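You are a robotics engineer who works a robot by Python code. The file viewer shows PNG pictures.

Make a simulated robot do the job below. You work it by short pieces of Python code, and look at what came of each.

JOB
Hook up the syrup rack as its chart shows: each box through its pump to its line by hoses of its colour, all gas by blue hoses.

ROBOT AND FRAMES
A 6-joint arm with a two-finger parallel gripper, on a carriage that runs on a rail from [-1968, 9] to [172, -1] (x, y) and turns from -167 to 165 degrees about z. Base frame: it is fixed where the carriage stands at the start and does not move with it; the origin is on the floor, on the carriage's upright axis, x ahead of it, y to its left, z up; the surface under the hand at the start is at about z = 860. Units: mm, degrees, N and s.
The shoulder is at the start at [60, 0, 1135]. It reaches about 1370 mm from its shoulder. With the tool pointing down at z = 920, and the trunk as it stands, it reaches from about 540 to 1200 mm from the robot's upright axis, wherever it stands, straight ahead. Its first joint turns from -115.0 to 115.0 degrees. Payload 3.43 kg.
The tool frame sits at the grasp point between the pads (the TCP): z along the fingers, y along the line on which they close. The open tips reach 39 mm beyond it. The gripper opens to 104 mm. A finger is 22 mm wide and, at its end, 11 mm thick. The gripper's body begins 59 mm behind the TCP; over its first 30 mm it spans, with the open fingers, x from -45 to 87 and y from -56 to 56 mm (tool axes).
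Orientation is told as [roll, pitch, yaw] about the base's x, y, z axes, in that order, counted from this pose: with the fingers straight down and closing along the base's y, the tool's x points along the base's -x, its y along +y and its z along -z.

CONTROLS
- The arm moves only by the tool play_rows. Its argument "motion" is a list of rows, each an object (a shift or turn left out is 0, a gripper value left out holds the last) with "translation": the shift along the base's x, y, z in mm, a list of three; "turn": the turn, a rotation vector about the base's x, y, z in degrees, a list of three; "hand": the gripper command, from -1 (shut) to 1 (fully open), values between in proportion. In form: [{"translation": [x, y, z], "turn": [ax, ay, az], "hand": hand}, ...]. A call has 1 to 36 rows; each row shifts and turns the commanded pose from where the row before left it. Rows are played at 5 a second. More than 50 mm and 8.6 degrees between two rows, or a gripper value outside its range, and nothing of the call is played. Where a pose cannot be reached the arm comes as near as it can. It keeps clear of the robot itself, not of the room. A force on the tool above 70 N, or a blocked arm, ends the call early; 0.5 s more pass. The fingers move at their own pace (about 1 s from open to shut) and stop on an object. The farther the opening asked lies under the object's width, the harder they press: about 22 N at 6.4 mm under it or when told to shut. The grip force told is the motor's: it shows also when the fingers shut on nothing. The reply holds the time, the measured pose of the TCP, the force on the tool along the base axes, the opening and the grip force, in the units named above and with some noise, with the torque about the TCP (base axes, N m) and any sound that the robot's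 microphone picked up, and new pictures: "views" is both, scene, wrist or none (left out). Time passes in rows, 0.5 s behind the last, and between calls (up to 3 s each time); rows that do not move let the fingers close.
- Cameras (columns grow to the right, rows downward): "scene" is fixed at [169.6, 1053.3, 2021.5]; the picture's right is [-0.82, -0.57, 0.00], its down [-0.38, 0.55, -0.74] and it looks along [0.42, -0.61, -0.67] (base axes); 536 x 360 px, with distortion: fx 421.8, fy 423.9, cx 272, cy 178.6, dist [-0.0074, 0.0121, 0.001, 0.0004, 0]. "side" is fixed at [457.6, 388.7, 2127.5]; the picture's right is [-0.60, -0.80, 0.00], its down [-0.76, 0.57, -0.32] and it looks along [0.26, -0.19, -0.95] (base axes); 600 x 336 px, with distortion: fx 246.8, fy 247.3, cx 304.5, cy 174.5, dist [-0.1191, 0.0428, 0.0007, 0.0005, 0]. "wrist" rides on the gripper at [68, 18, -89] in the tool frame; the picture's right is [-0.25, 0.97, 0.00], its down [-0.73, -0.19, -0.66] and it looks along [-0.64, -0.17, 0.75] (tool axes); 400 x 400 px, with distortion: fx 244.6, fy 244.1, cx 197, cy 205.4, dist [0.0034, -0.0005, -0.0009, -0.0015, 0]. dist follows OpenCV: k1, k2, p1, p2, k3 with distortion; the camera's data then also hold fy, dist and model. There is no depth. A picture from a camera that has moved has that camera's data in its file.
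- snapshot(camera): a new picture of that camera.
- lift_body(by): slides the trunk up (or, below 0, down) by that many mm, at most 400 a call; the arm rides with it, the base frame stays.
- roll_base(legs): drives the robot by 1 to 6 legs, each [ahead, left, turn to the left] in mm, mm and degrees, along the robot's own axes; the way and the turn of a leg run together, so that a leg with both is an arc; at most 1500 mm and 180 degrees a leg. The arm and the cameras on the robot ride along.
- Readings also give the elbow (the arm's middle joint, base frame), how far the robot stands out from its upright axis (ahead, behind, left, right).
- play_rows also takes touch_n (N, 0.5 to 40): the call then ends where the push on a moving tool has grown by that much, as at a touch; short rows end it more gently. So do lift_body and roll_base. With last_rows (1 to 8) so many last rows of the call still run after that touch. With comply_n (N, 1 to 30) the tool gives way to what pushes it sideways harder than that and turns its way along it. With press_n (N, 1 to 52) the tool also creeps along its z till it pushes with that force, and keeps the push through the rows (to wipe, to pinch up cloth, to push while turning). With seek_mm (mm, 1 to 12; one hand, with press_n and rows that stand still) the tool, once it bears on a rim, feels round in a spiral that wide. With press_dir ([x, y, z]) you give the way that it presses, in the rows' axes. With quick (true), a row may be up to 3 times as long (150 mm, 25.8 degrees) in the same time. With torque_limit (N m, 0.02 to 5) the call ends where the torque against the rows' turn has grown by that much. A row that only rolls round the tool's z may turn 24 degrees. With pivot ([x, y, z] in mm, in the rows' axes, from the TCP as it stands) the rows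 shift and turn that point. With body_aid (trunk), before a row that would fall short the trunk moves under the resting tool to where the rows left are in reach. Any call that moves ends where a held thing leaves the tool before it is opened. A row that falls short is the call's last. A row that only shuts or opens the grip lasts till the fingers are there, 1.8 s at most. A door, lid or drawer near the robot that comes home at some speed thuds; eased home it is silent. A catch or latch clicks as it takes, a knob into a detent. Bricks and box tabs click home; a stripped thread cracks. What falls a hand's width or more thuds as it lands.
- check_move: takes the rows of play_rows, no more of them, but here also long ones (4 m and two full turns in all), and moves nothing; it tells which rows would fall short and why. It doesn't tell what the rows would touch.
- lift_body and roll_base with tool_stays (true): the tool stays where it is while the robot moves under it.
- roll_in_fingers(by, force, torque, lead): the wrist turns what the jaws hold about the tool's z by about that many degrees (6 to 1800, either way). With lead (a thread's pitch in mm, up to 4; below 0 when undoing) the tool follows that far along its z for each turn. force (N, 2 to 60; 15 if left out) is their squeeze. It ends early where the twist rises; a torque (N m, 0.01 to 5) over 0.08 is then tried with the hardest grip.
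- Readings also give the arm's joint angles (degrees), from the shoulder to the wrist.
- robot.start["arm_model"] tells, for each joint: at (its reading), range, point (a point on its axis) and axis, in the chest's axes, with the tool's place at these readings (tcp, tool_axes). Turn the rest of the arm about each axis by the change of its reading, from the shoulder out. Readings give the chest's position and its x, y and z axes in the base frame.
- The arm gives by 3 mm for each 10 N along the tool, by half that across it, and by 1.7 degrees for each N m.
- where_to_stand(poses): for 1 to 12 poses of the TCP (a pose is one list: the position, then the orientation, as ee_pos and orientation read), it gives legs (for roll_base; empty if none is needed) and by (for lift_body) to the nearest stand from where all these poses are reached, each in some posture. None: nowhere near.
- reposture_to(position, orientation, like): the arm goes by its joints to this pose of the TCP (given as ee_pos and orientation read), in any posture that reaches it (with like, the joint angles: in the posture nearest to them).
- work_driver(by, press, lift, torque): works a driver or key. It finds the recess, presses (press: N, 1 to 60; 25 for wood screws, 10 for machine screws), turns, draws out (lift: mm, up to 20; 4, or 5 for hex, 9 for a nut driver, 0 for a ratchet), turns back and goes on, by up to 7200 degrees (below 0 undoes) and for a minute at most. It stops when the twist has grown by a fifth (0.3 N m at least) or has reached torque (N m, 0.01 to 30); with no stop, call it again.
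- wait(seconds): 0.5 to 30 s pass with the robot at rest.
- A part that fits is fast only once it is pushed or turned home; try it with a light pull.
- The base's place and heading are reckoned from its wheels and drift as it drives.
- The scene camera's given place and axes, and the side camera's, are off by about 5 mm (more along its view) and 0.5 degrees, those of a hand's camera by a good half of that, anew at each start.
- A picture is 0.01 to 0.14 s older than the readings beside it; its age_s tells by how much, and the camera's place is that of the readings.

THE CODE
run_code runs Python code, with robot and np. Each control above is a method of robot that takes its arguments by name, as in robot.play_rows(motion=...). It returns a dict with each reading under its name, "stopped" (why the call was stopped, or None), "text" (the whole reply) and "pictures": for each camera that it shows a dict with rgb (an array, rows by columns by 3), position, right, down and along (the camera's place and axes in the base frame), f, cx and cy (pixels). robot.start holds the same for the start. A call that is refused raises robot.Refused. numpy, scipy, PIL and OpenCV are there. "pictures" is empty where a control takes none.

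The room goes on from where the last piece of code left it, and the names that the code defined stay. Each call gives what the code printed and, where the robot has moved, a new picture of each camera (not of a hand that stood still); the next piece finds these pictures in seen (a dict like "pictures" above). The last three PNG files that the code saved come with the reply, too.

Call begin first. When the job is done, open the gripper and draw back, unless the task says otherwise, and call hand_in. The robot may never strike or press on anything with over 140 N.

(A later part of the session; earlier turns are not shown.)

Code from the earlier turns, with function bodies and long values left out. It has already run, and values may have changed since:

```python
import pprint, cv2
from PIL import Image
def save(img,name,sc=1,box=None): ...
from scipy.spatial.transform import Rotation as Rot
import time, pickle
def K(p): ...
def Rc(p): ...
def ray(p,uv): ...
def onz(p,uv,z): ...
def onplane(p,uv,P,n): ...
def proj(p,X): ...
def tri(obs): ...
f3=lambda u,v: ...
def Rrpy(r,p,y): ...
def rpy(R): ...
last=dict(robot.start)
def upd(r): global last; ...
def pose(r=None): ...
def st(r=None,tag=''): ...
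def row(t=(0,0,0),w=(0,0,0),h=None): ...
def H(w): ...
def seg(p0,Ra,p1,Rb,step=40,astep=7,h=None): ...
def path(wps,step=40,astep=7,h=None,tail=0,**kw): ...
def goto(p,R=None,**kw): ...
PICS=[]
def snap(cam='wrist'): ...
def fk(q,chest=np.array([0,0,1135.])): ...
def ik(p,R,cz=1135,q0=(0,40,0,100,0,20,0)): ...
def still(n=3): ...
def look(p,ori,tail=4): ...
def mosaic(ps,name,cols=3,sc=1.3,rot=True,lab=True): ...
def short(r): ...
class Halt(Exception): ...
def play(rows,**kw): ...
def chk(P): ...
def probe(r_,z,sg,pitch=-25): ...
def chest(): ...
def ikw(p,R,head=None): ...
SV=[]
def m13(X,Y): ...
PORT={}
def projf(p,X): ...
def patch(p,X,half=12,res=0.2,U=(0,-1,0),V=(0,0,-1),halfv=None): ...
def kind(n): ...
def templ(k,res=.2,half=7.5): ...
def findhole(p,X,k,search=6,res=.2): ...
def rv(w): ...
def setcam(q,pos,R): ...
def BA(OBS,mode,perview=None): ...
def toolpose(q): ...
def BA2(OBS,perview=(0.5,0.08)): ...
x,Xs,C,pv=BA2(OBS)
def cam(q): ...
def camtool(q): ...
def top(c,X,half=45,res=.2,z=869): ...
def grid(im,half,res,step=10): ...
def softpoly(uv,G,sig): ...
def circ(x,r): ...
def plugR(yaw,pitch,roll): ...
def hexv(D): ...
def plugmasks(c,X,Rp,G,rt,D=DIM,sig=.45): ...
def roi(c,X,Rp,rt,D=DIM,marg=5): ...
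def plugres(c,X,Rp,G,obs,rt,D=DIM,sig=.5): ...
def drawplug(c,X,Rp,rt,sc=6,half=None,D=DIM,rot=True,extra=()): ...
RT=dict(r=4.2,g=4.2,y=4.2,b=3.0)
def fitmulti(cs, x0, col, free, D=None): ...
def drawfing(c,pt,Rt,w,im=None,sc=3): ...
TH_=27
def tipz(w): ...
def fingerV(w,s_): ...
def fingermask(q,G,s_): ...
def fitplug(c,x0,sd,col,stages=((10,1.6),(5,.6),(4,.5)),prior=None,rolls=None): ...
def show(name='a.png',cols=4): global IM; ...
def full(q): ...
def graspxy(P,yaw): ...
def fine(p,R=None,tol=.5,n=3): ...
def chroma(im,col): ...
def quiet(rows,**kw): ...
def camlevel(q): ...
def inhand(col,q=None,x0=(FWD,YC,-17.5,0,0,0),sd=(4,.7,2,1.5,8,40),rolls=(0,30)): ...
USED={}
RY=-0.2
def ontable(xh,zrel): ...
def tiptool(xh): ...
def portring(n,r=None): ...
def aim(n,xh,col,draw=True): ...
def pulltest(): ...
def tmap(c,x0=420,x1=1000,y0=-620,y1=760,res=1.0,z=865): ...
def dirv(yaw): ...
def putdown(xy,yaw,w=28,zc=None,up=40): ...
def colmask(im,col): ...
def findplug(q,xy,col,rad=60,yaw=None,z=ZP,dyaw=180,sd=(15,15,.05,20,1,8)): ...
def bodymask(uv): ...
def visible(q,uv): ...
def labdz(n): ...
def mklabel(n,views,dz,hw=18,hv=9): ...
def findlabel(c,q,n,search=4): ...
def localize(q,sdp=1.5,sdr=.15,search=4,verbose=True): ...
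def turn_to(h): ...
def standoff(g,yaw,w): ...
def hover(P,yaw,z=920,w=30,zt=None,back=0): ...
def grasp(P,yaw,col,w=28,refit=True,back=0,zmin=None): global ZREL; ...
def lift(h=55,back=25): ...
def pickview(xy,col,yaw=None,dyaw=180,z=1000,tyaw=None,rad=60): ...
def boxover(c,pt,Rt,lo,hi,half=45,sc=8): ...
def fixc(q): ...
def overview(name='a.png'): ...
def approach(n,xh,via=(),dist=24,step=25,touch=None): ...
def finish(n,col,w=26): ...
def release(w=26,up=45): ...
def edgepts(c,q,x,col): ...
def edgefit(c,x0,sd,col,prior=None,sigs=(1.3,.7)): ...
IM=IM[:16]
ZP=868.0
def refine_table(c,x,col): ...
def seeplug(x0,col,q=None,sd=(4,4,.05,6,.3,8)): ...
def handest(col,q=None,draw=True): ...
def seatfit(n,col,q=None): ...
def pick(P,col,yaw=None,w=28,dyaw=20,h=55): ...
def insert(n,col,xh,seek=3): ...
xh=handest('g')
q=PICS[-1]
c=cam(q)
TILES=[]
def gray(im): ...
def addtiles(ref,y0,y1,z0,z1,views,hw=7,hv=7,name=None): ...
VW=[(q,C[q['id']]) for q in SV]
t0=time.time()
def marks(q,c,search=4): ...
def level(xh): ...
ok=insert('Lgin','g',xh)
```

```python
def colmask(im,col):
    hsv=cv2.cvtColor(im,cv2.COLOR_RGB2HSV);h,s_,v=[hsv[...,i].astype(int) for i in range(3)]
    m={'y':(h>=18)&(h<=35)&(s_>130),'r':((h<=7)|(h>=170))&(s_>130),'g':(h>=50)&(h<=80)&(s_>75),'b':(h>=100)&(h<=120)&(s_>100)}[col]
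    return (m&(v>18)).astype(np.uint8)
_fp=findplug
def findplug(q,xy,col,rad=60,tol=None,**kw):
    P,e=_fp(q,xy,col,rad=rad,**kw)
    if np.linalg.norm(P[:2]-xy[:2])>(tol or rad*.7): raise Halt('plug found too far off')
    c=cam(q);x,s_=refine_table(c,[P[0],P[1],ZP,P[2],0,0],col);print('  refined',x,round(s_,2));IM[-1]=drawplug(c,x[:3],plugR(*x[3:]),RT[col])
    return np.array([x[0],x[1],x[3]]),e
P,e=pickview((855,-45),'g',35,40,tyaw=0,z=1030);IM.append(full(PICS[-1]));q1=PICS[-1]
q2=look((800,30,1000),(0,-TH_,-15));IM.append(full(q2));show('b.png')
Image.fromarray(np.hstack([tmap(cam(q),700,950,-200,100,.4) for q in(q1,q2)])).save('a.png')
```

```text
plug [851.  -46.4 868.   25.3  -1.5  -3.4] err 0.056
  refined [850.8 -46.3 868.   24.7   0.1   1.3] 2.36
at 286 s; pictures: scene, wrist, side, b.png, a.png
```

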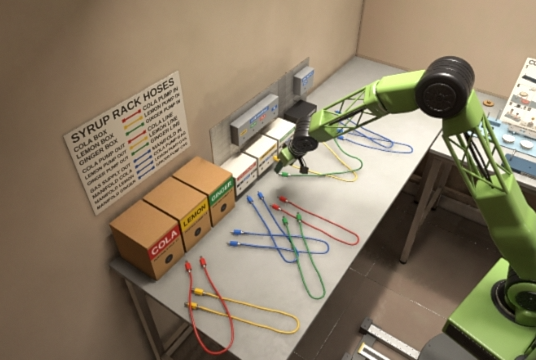

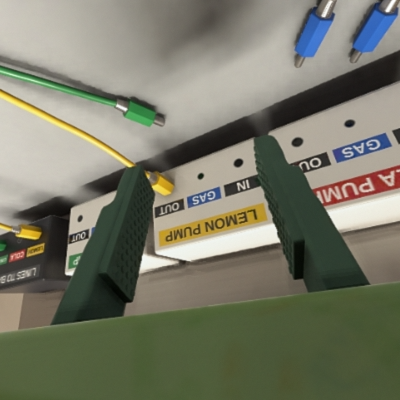

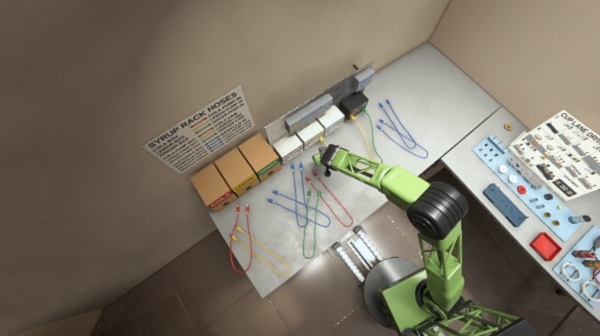

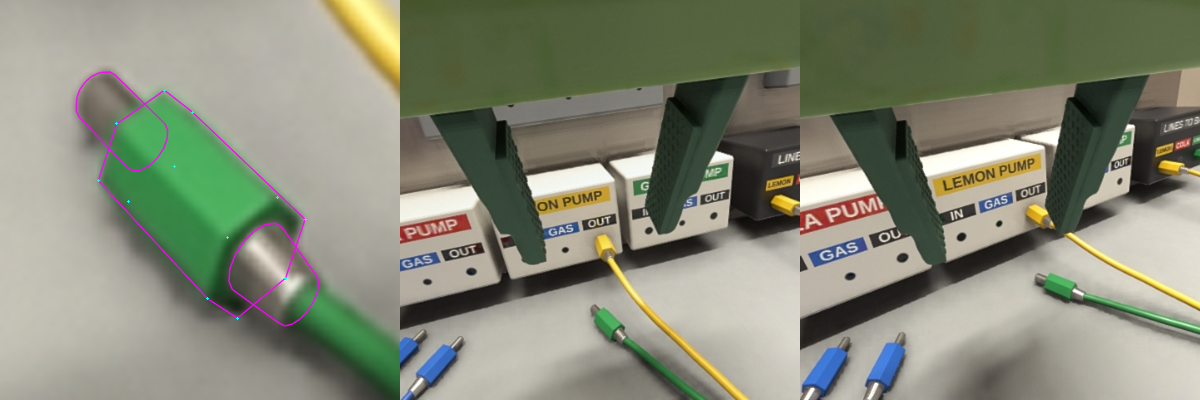

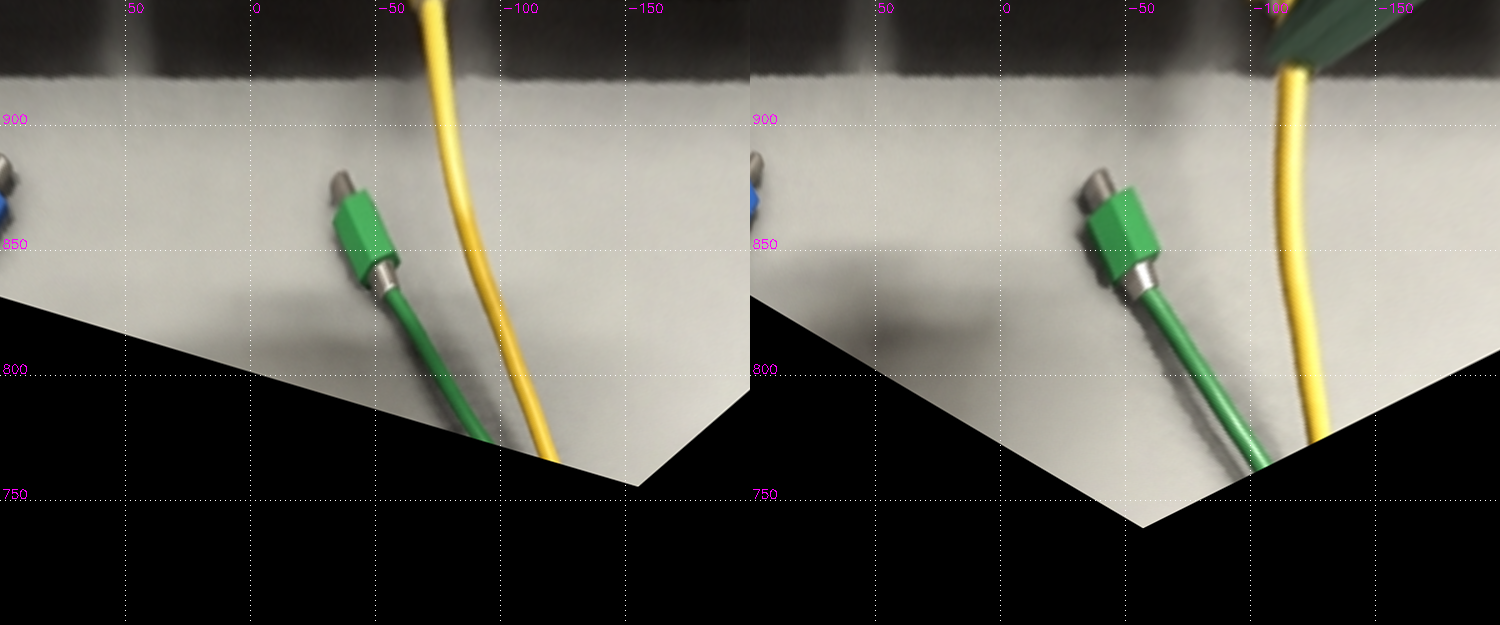

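```python
def sidehover(P,yaw,off,w=28,z=908):
    g=graspxy(P,yaw);l=dirv(yaw+90);Rg=Rrpy(0,-TH_,yaw);g0=g+off*l-standoff(g+off*l,yaw,w)*dirv(yaw);p,R=pose()
    path(([([p[0],p[1],990],None)] if p[2]<985 else [])+[([g0[0]-8,g0[1],990],Rg),([g0[0],g0[1],965],Rg)],h=H(w),tail=2)
    p,R=pose();g1=g-standoff(g,yaw,w)*dirv(yaw)
    r=quiet(seg(p,R,np.array([*g0,z]),Rg,step=5)+seg(np.array([*g0,z]),Rg,np.array([*g1,z]),Rg,step=4)+[row()]*2,touch_n=4)
    if r['stopped']: st();raise Halt('touch in sidehover')
def grasp(P,yaw,col,w=28,refit=True,back=0):
    Rg=Rrpy(0,-TH_,yaw);g=graspxy(P,yaw)-back*dirv(yaw);zt=860.2+tipz(w)*np.cos(np.radians(TH_))+11*np.sin(np.radians(TH_))
    so=standoff(g,yaw,w);g0=g-so*dirv(yaw)
    p,R=pose();goto([g0[0],g0[1],max(p[2]-5,zt+18)],Rg,h=H(w),tail=2,step=15)
    p,R=pose()
    rows=seg(p,R,np.array([g0[0],g0[1],zt+(8 if so else 5)]),Rg,step=5)
    if so: rows+=seg(np.array([g0[0],g0[1],zt+8]),Rg,np.array([g[0],g[1],zt+5]),Rg,step=4)
    r=quiet(rows+[row()]*2,touch_n=4)
    if r['stopped']: st();raise Halt('touch on the way down')
    d=np.zeros(2)
    if refit:
        P2,e=seeplug(P,col);g=graspxy(P2,yaw)-back*dirv(yaw);p,R=pose();d=g-p[:2];print('corr',d)
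        if np.linalg.norm(d)>8: raise Halt('plug moved?')
        al=d@dirv(yaw);d=d-.5*al*dirv(yaw)
    r=quiet([row((d[0],d[1],-1))]+[row((0,0,-1.2))]*7,touch_n=2.5);z0=r['ee_pos'][2];print('down',z0,'touch' if r['stopped'] else 'no touch')
    if z0>zt+2.5: raise Halt('fingers stand on something')
    dz=(tipz(w)-tipz(18))*np.cos(np.radians(TH_))
    r=quiet([row((0,0,-dz),h=H(19)),row(h=H(8)),row(),row()]);st(tag='grip')
    if not 14<r['grip_width']<19.8: raise Halt('odd grip width')
    return r
FWD=11.0
sidehover(P,22,14);IM.append(full(snap()))
grasp(P,22,'g');IM.append(full(snap()))
quiet([row((-3,5,3)),row((-3,8,10)),row((-3,5,25)),row((-3,0,35)),row(),row()]);xh=handest('g');IM.append(full(PICS[-1]));show()
```

```text
plug [846.9 -46.8 868.   21.    0.3  -0.1] err 0.133 edge 2.0
corr [-4.3  0.7]
down 887.7 touch
grip t 296.8 pos [838.2, -50.0, 885.7] ori [0.1, -27.1, 22.1] F [-0.1, 0.5, 2.2] M [-0.01, 0.01, 0.0] w 18.5 20.8   []
hand est [  9.7   0.7 -18.3   0.    0.5   3.3] score 1.73 w 18.5
at 298 s; pictures: scene, wrist, side, a.png
```

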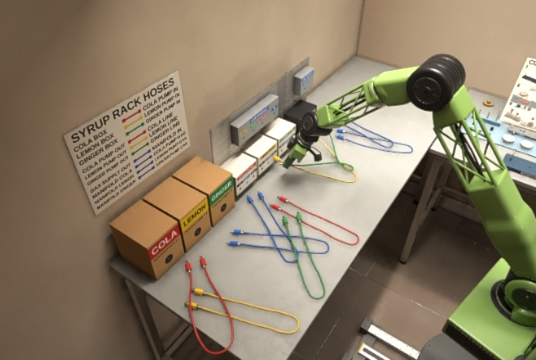

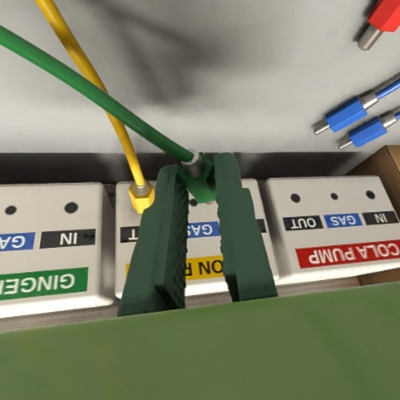

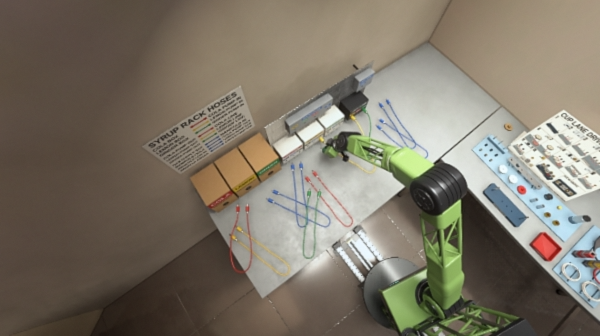

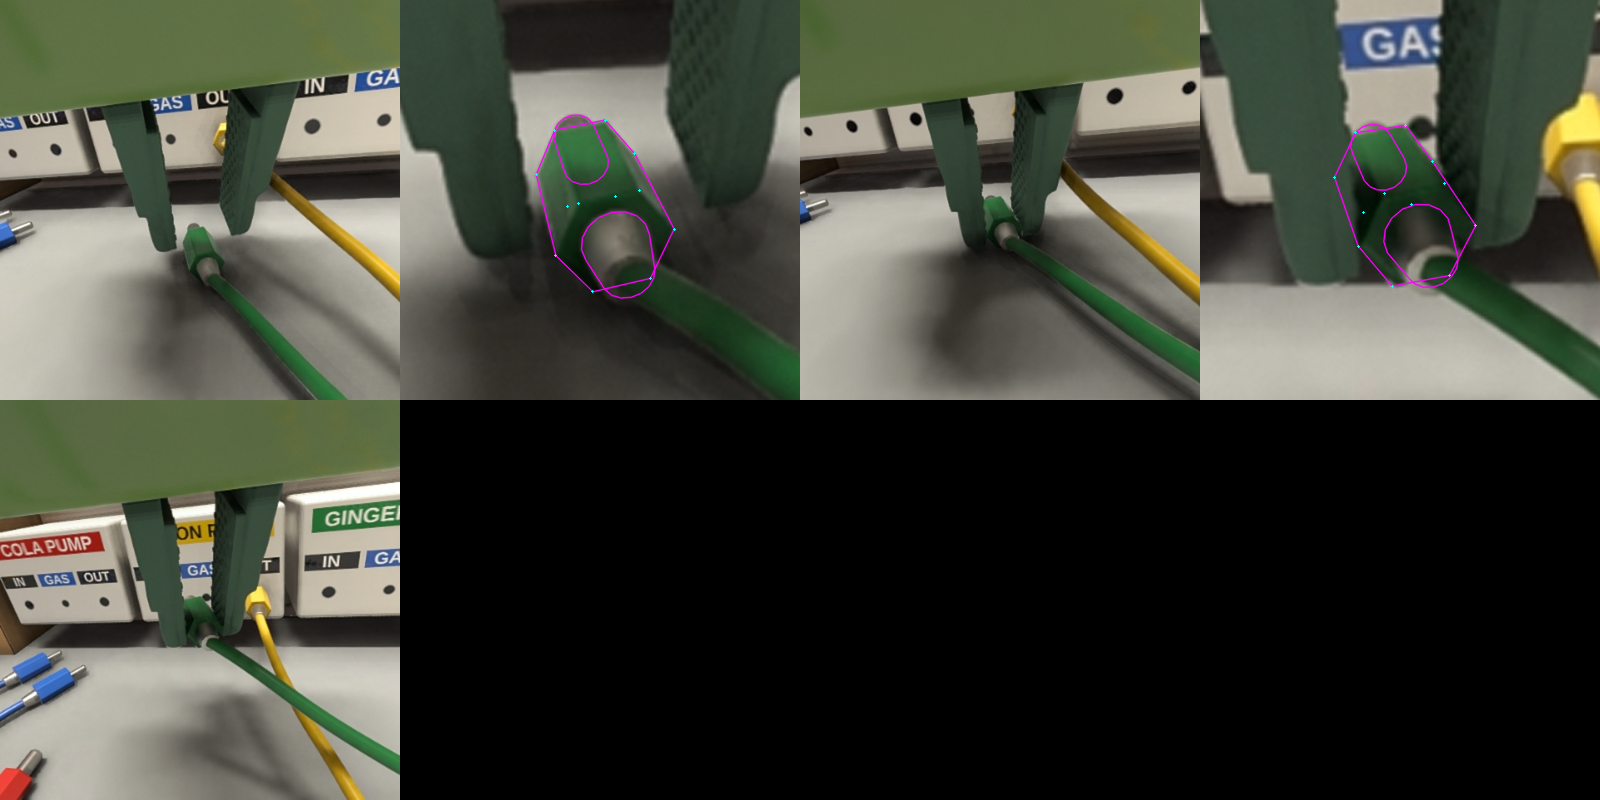

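```python
def gpath(wps,step=20,touch=7,tail=2,h=None):
    p,R=pose(); rows=[]
    for wp in wps:
        p1=np.array(wp[0],float); R1=R if wp[1] is None else wp[1]
        rows+=seg(p,R,p1,R1,wp[2] if len(wp)>2 else step,5,h); p,R=p1,R1
    rows+=[row()]*tail
    while rows:
        r=quiet(rows[:36],touch_n=touch); rows=rows[36:]
        if r['stopped']: st();raise Halt('stopped in guarded path')
    return r
def approach(n,xh,via=(),dist=24,up=35):
    Ri=Rrpy(0,-TH_-xh[4],RY);tt,ax=tiptool(xh);pre=PORT[n]-Ri@tt+[-dist,0,0]
    gpath([(v[0],Ri if v[1] is None else v[1]) for v in via]+[(pre+[-8,0,up],Ri)],tail=1)
    gpath([(pre,Ri,8)],touch=5);st(tag='pre')
def plugin(n,col,xh,via=(),dist=24,up=35,w=26):
    approach(n,xh,via,dist,up);xh=handest(col);level(xh)
    ok=insert(n,col,xh)
    if ok: finish(n,col,w)
    return ok,xh
try: ok,xh=plugin('gOUT','g',xh,via=[([835,-80,985],None)])
finally: show('b.png')
goto([780,-120,1100],Rrpy(0,-TH_,0),tail=2);overview()
```

```text
pre t 307.5 pos [853.2, -201.9, 936.6] ori [0.1, -27.8, -0.6] F [-0.4, 0.0, 0.3] M [0.04, 0.01, -0.01] w 18.5 21.0   []
hand est [ 10.6   0.7 -18.7   0.   -0.2   3.4] score 1.79 w 18.5
loc gIN gGAS Lcol . . . . . d [0.02, -0.55, -0.27, -0.03, 0.01, 0.0] res 0.3
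tip-port [-23.9  -0.9   0. ] axis yaw/pitch [ 0.  -0.2]
loc gIN gGAS Lcol . . . . . d [-0.76, -0.44, -0.68, -0.0, 0.02, -0.0] res 0.4
tip-port [-4.5  0.9 -0. ] axis yaw/pitch [-0.  -0.2]
first push depth 1.0 touch [-0.3, 1.3, -0.3]
EXTRA {'the tool went since the first touch': [7.7, 0.4, 0.1]}
seek depth 9.4 [0.8, -26.1, -0.4] stopped in row 10: it sank and bears again, or is held from two sides; the commanded pose is now the measured one
EXTRA {'heard': 'snap'}
push 13.5 t 317.9 pos [891.4, -201.1, 938.4] ori [0.9, -25.4, -0.6] F [-4.4, -1.7, 0.1] M [-0.03, 0.01, -0.06] w 18.5 20.6 STOP: stopped in row 10: the force on the tool changed by as much as was asked; the commanded pose now lies on the row's line, as far along as the tool got [('heard', 'snap')]
loc gIN gGAS Lcol . . . . d [0.16, -0.28, 0.48, -0.05, 0.02, -0.07] res 0.6
tip-port [14.1 -0.  -0.5] axis yaw/pitch [-0.3 -1.4]
depth 14.1 heard snap ok True
pull: F [4.54, -1.19, -0.31] dx -0.3
back [891.1, -201.1, 938.0] [0.08, 0.05, 0.02]
seat gOUT gap -0.6 ang [-0.1  0.   0.1] 2.35 marks 16
at 325 s; pictures: scene, wrist, side, b.png, a.png
```

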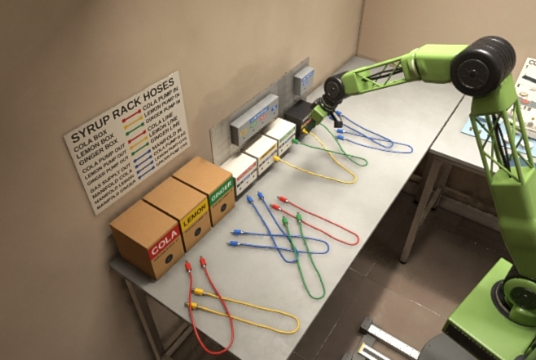

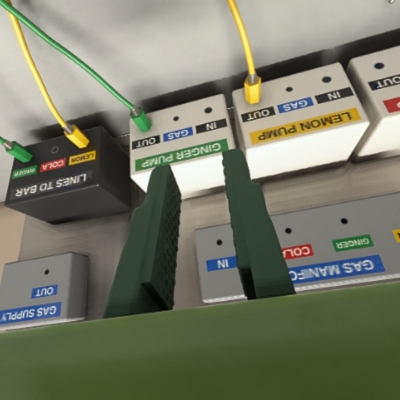

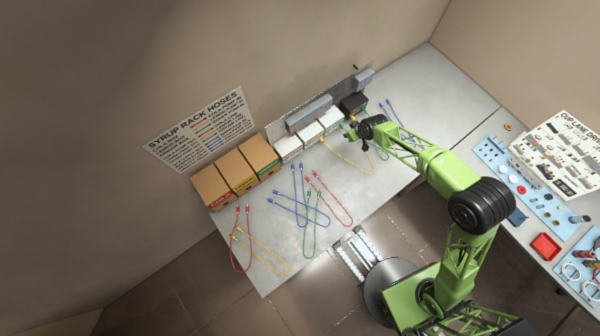

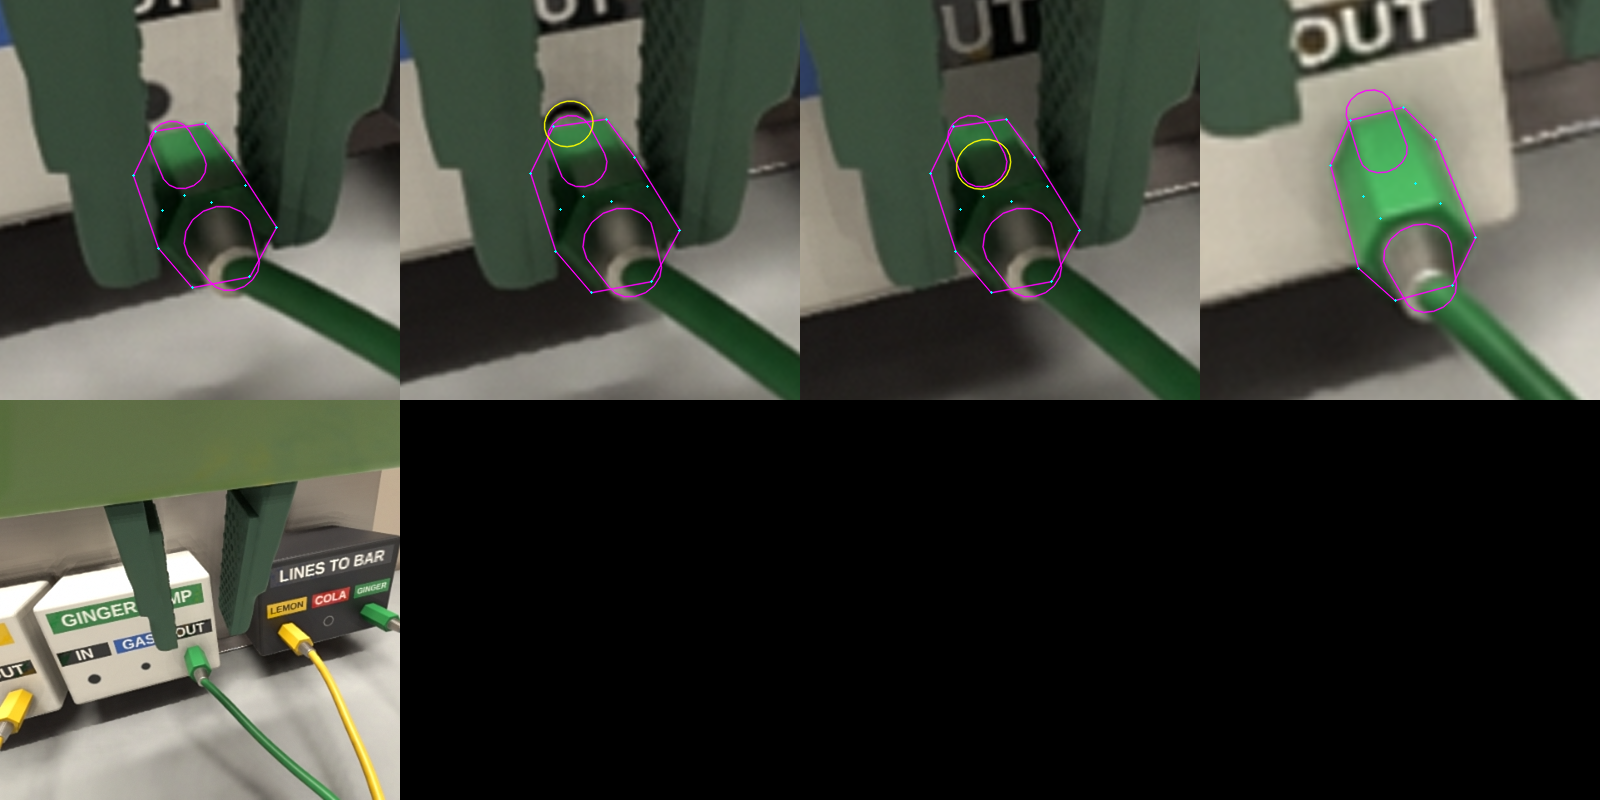

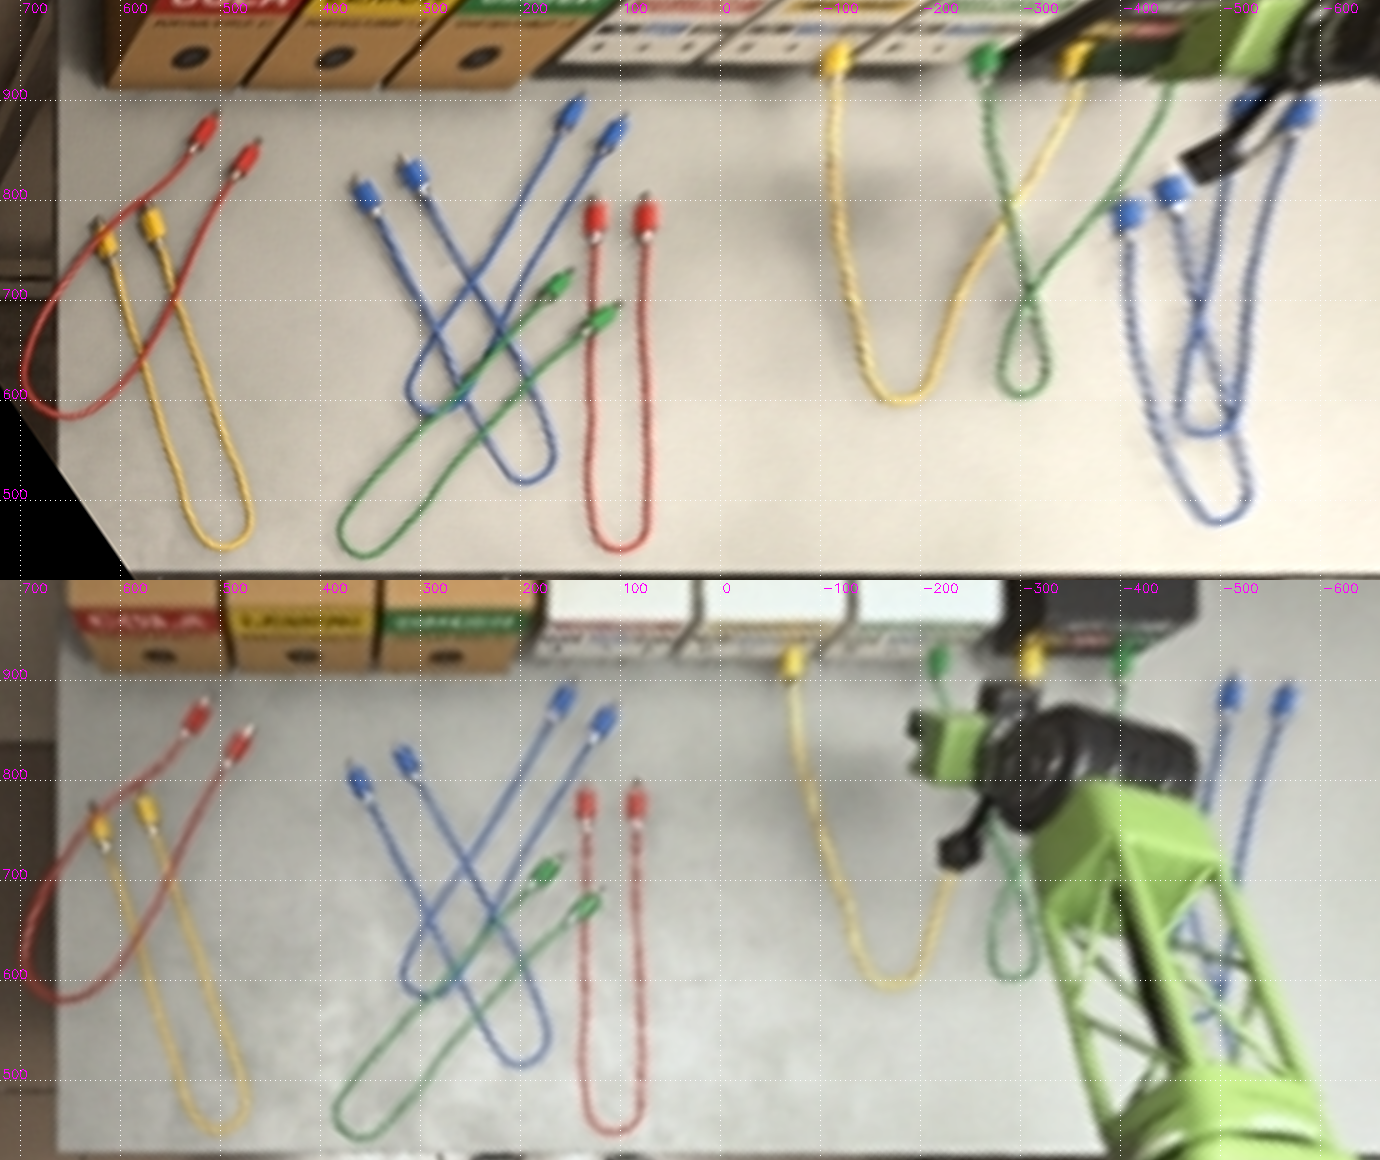

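```python
def face(h):
    turn_to(h)
def pick(P,col,yaw=None,w=28,dyaw=20,h=55):
    P=np.array(P,float);ty=P[2] if yaw is None else yaw
    hover(P,ty,w=max(30,w),z=935);P,e=findplug(snap(),P,col,yaw=P[2],dyaw=dyaw,rad=35,sd=(15,15,.05,20,.3,8))
    ty=P[2] if yaw is None else yaw
    grasp(P,ty,col,w=w);lift(h);return handest(col)
turn_to(-6)
try:
    xh=pick((781,75,0),'r')
    gpath([([740,30,1100],None),([740,-150,1150],None),([800,-320,1080],Rrpy(0,-TH_,0))])
finally: show('b.png')
overview()
```

```text
heading [-132.8, -2.3, -5.7]  {}
plug [777.8  78.  868.    1.   -0.1  -0.5] err 0.108
  refined [777.5  78.  868.    0.3  -0.3  -0.7] 2.05
plug [779.8  77.2 868.    0.2   0.3  -0.3] err 0.098 edge 2.32
corr [ 0.1 -2.1]
down 887.9 touch
grip t 334.2 pos [769.1, 74.7, 887.2] ori [0.0, -26.7, 0.1] F [0.1, 1.8, 3.9] M [0.06, 0.02, -0.02] w 18.8 19.8   []
hand est [ 10.1   0.7 -19.5   0.   -0.    3. ] score 2.37 w 18.8
at 358 s; pictures: scene, wrist, side, b.png, a.png
```

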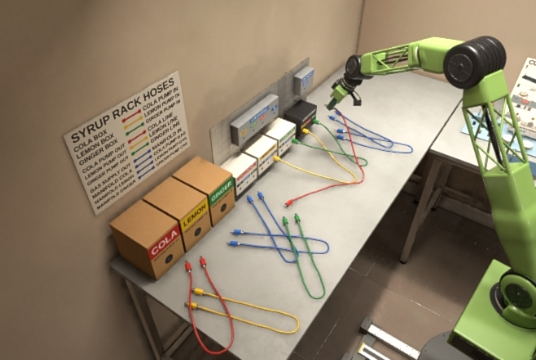

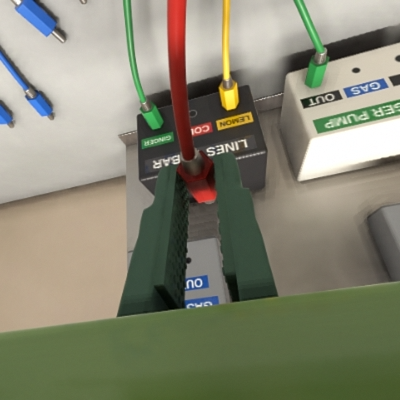

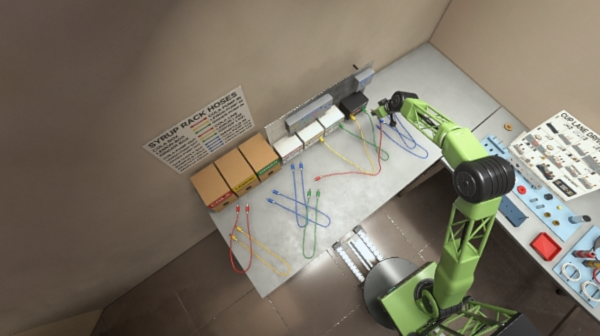

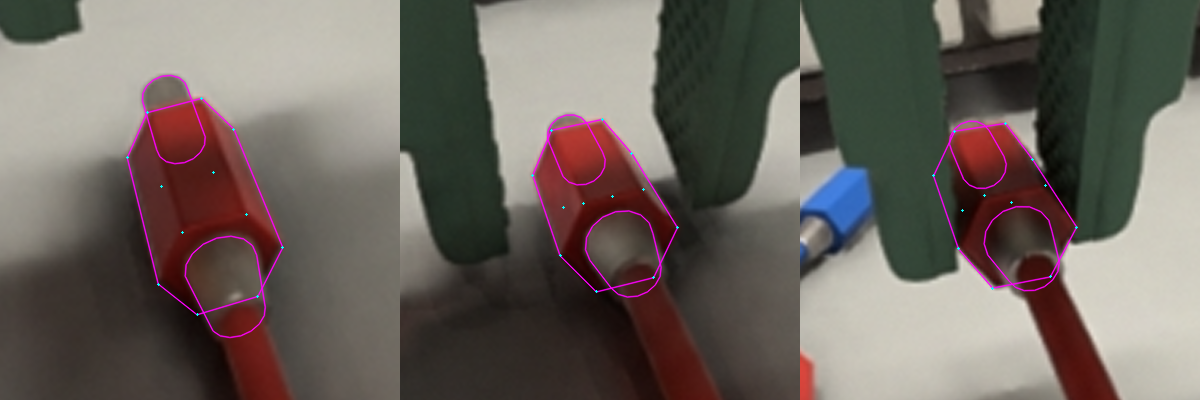

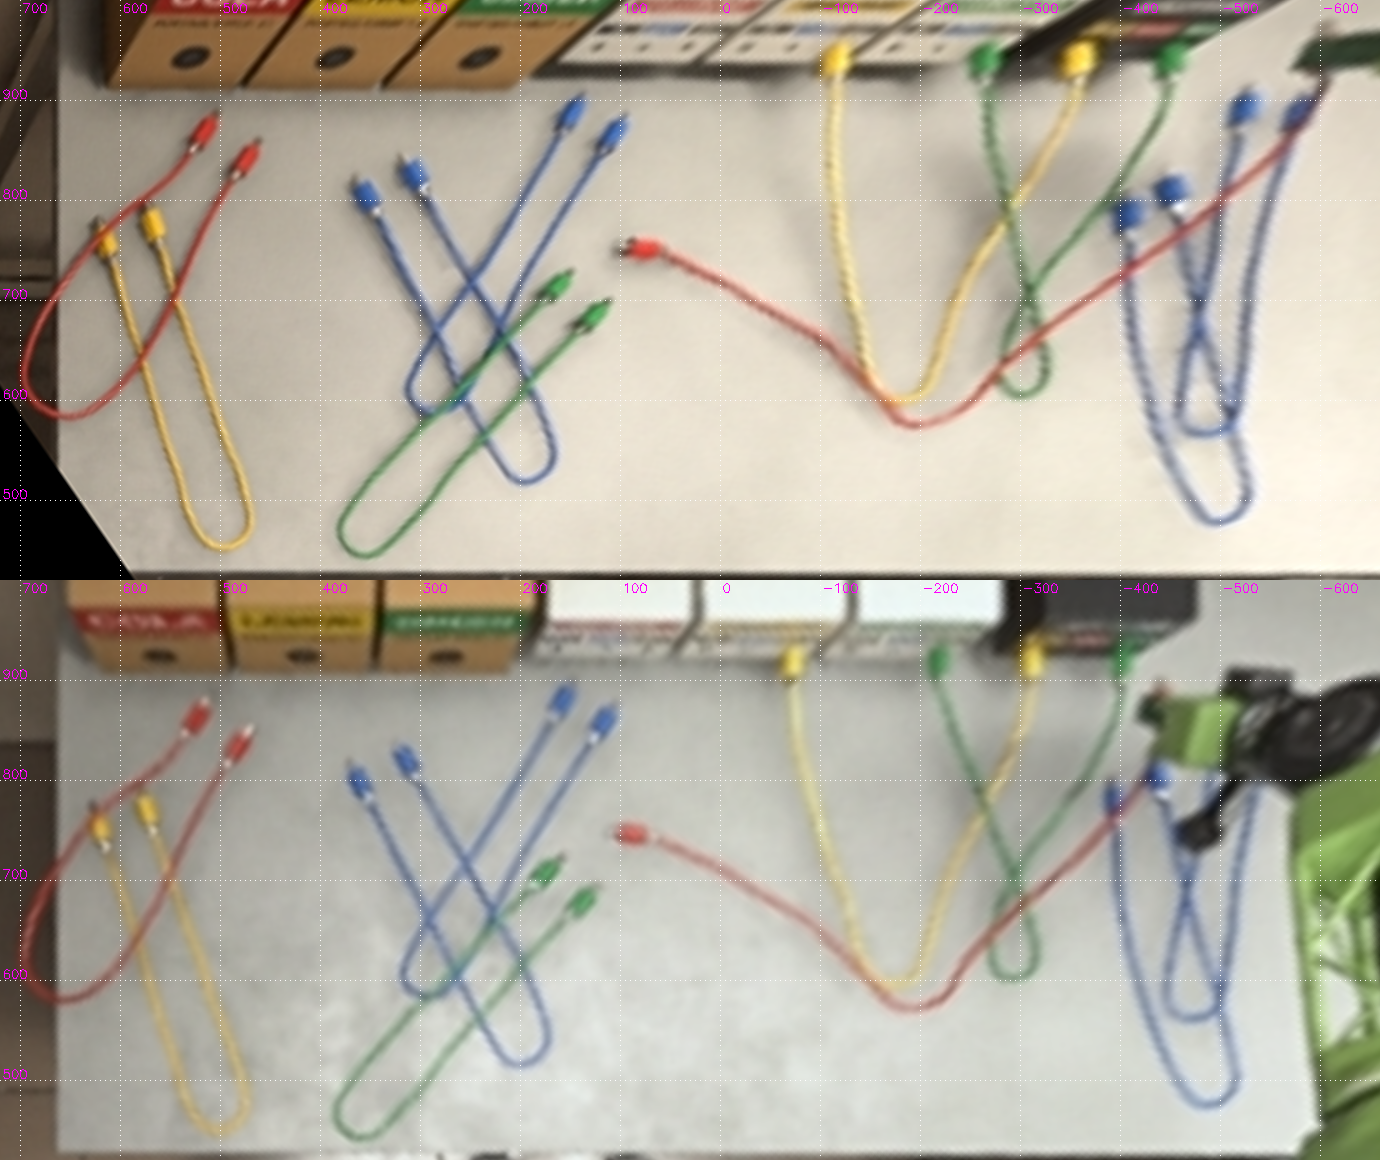

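```python
try: ok,xh=plugin('Lcol','r',xh,via=[([845,-334,1010],None)],dist=20)
finally: show('b.png')
P,e=pickview((750,80),'r',80,40,tyaw=20,z=1030);show('c.png')
for yw in (60,75,85): print(yw,ikw([*graspxy(P,yw),886],Rrpy(0,-TH_,yw)))
overview()
```

```text
pre t 365.4 pos [856.2, -333.8, 938.4] ori [0.4, -26.9, -0.6] F [-0.7, 0.7, -0.6] M [-0.01, -0.01, 0.0] w 18.8 20.5   []
hand est [  9.4   0.7 -18.9   0.   -0.7   1.9] score 1.93 w 18.8
loc . d [0.24, -0.77, 0.32, 0.0, -0.0, -0.01] res 0.1
tip-port [-20.7  -0.1   1. ] axis yaw/pitch [-0.5  0.6]
Traceback (most recent call last):
  File "code49", line 2, in <module>
    try: ok,xh=plugin('Lcol','r',xh,via=[([845,-334,1010],None)],dist=20)
               ~~~~~~^^^^^^^^^^^^^^^^^^^^^^^^^^^^^^^^^^^^^^^^^^^^^^^^^^^^
  File "code47", line 18, in plugin
    ok=insert(n,col,xh)
  File "code42", line 35, in insert
    if k<2 or np.abs(e[1:]).max()>5: raise Halt('aim unsure')
                                     ^^^^^^^^^^^^^^^^^^^^^^^^
Halt: aim unsure
at 365 s; pictures: scene, wrist, side, b.png
```

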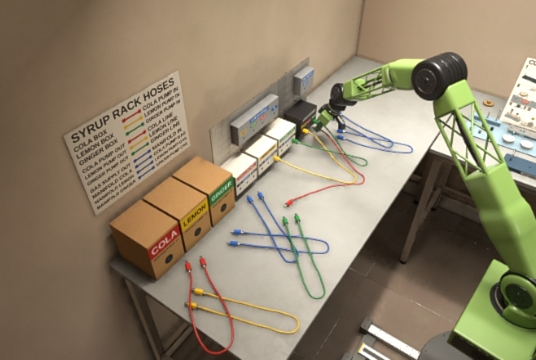

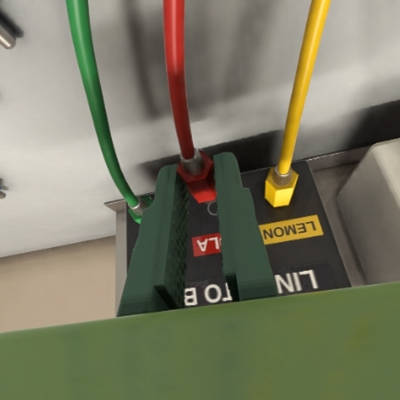

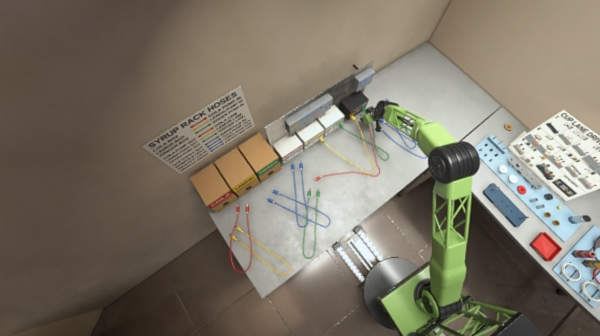

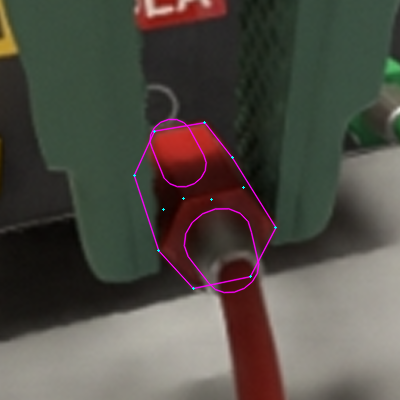

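```python
def insert(n,col,xh,seek=3):
    e,k=aim(n,xh,col,draw=False)
    if k<1 or np.abs(e[1:]).max()>5: raise Halt('aim unsure')
    d=-e[0]-5;r=quiet([row((d/3,-e[1],-e[2])),row((d/3,0,0)),row((d/3,0,0)),row(),row()],touch_n=5)
    if r['stopped']: st();raise Halt('touch early')
    e,k=aim(n,xh,col)
    if k<1: e[1:]=0
    if np.abs(e[1:]).max()>3: raise Halt('aim unsure')
    xf=last['ee_pos'][0]-e[0]
    r=quiet([row((1,-e[1],-e[2])),row((1,0,0))]+[row((1,0,0))]*int(-e[0]+4),touch_n=4);dep=r['ee_pos'][0]-xf;print('first push depth',round(dep,1),'touch' if r['stopped'] else 'free',r['wrist_force'])
    heard=str(r.get('heard',''))
    if dep<2.5:
        r=quiet([row()]*10,press_n=9,press_dir=[1,0,0],seek_mm=seek);dep=r['ee_pos'][0]-xf;print('seek depth',round(dep,1),r['orientation'],r['stopped']);heard+=str(r.get('heard',''))
        if dep<2.5: return False
    r=quiet([row((1,0,0))]*int(14-dep+6),touch_n=17);dep=r['ee_pos'][0]-xf;heard+=str(r.get('heard',''));st(tag='push %.1f'%dep)
    e,k=aim(n,xh,col);depth=e[0]
    ok=depth>12 and 'snap' in heard
    print('depth',round(depth,1),'heard',heard,'ok',ok)
    return ok
try:
    xh=handest('r');ok=insert('Lcol','r',xh)
    if ok: finish('Lcol','r',w=25)
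finally: show('b.png')
if ok:
    P,e=pickview((750,80),'r',80,40,tyaw=20,z=1030);show('c.png')
    for yw in (60,75,85): print(yw,ikw([*graspxy(P,yw),886],Rrpy(0,-TH_,yw)))
    overview()
```

```text
hand est [  9.4   0.7 -18.9   0.   -0.7   2. ] score 1.93 w 18.8
loc . d [0.24, -0.76, 0.32, 0.0, -0.0, -0.01] res 0.1
tip-port [-20.7  -0.1   1. ] axis yaw/pitch [-0.5  0.6]
loc . d [0.3, -1.8, -0.39, -0.0, 0.0, -0.01] res 0.1
tip-port [-4.7  0.2 -0.5] axis yaw/pitch [-0.5  0.6]
first push depth 1.6 touch [-1.7, 0.3, -2.1]
EXTRA {'the tool went since the first touch': [7.6, -0.1, 0.0]}
seek depth 9.1 [0.2, -26.0, -0.5] stopped in row 10: it sank and bears again, or is held from two sides; the commanded pose is now the measured one
EXTRA {'heard': 'snap'}
push 14.9 t 374.7 pos [891.8, -333.4, 939.5] ori [0.2, -25.6, -0.7] F [-4.2, -3.3, 2.0] M [-0.04, 0.03, -0.1] w 18.8 20.7 STOP: stopped in row 10: the force on the tool changed by as much as was asked; the commanded pose now lies on the row's line, as far along as the tool got [('heard', 'snap')]
loc . d [-0.14, -0.56, -1.04, -0.01, 0.0, -0.0] res 0.1
tip-port [13.9  0.1 -0.2] axis yaw/pitch [-0.5 -0.7]
depth 13.9 heard snap ok True
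pull: F [7.34, -3.13, 0.42] dx -0.4
back [891.5, -333.4, 939.1] [-0.16, -0.5, 0.23]
seat Lcol gap -0.0 ang [ 0.8 -0.9 -0.5] 2.58 marks 3
plug [751.   79.9 868.   87.   -0.3   3.6] err 0.056
  refined [751.8  79.8 868.   86.   -0.   -7. ] 2.76
60 (array([  -5.3,   38.9,    0. ,  106. ,   50.1,   31.1, -103.5]), np.float64(0.0))
75 (array([  -4.6,   40.3,    0. ,  102.2,   44. ,   39.4, -111.6]), np.float64(0.0))
85 (array([  -4.4,   41.4,    0. ,   99.5,   40. ,   44.9, -117. ]), np.float64(0.0))
at 383 s; pictures: scene, wrist, side, b.png, c.png, a.png
```

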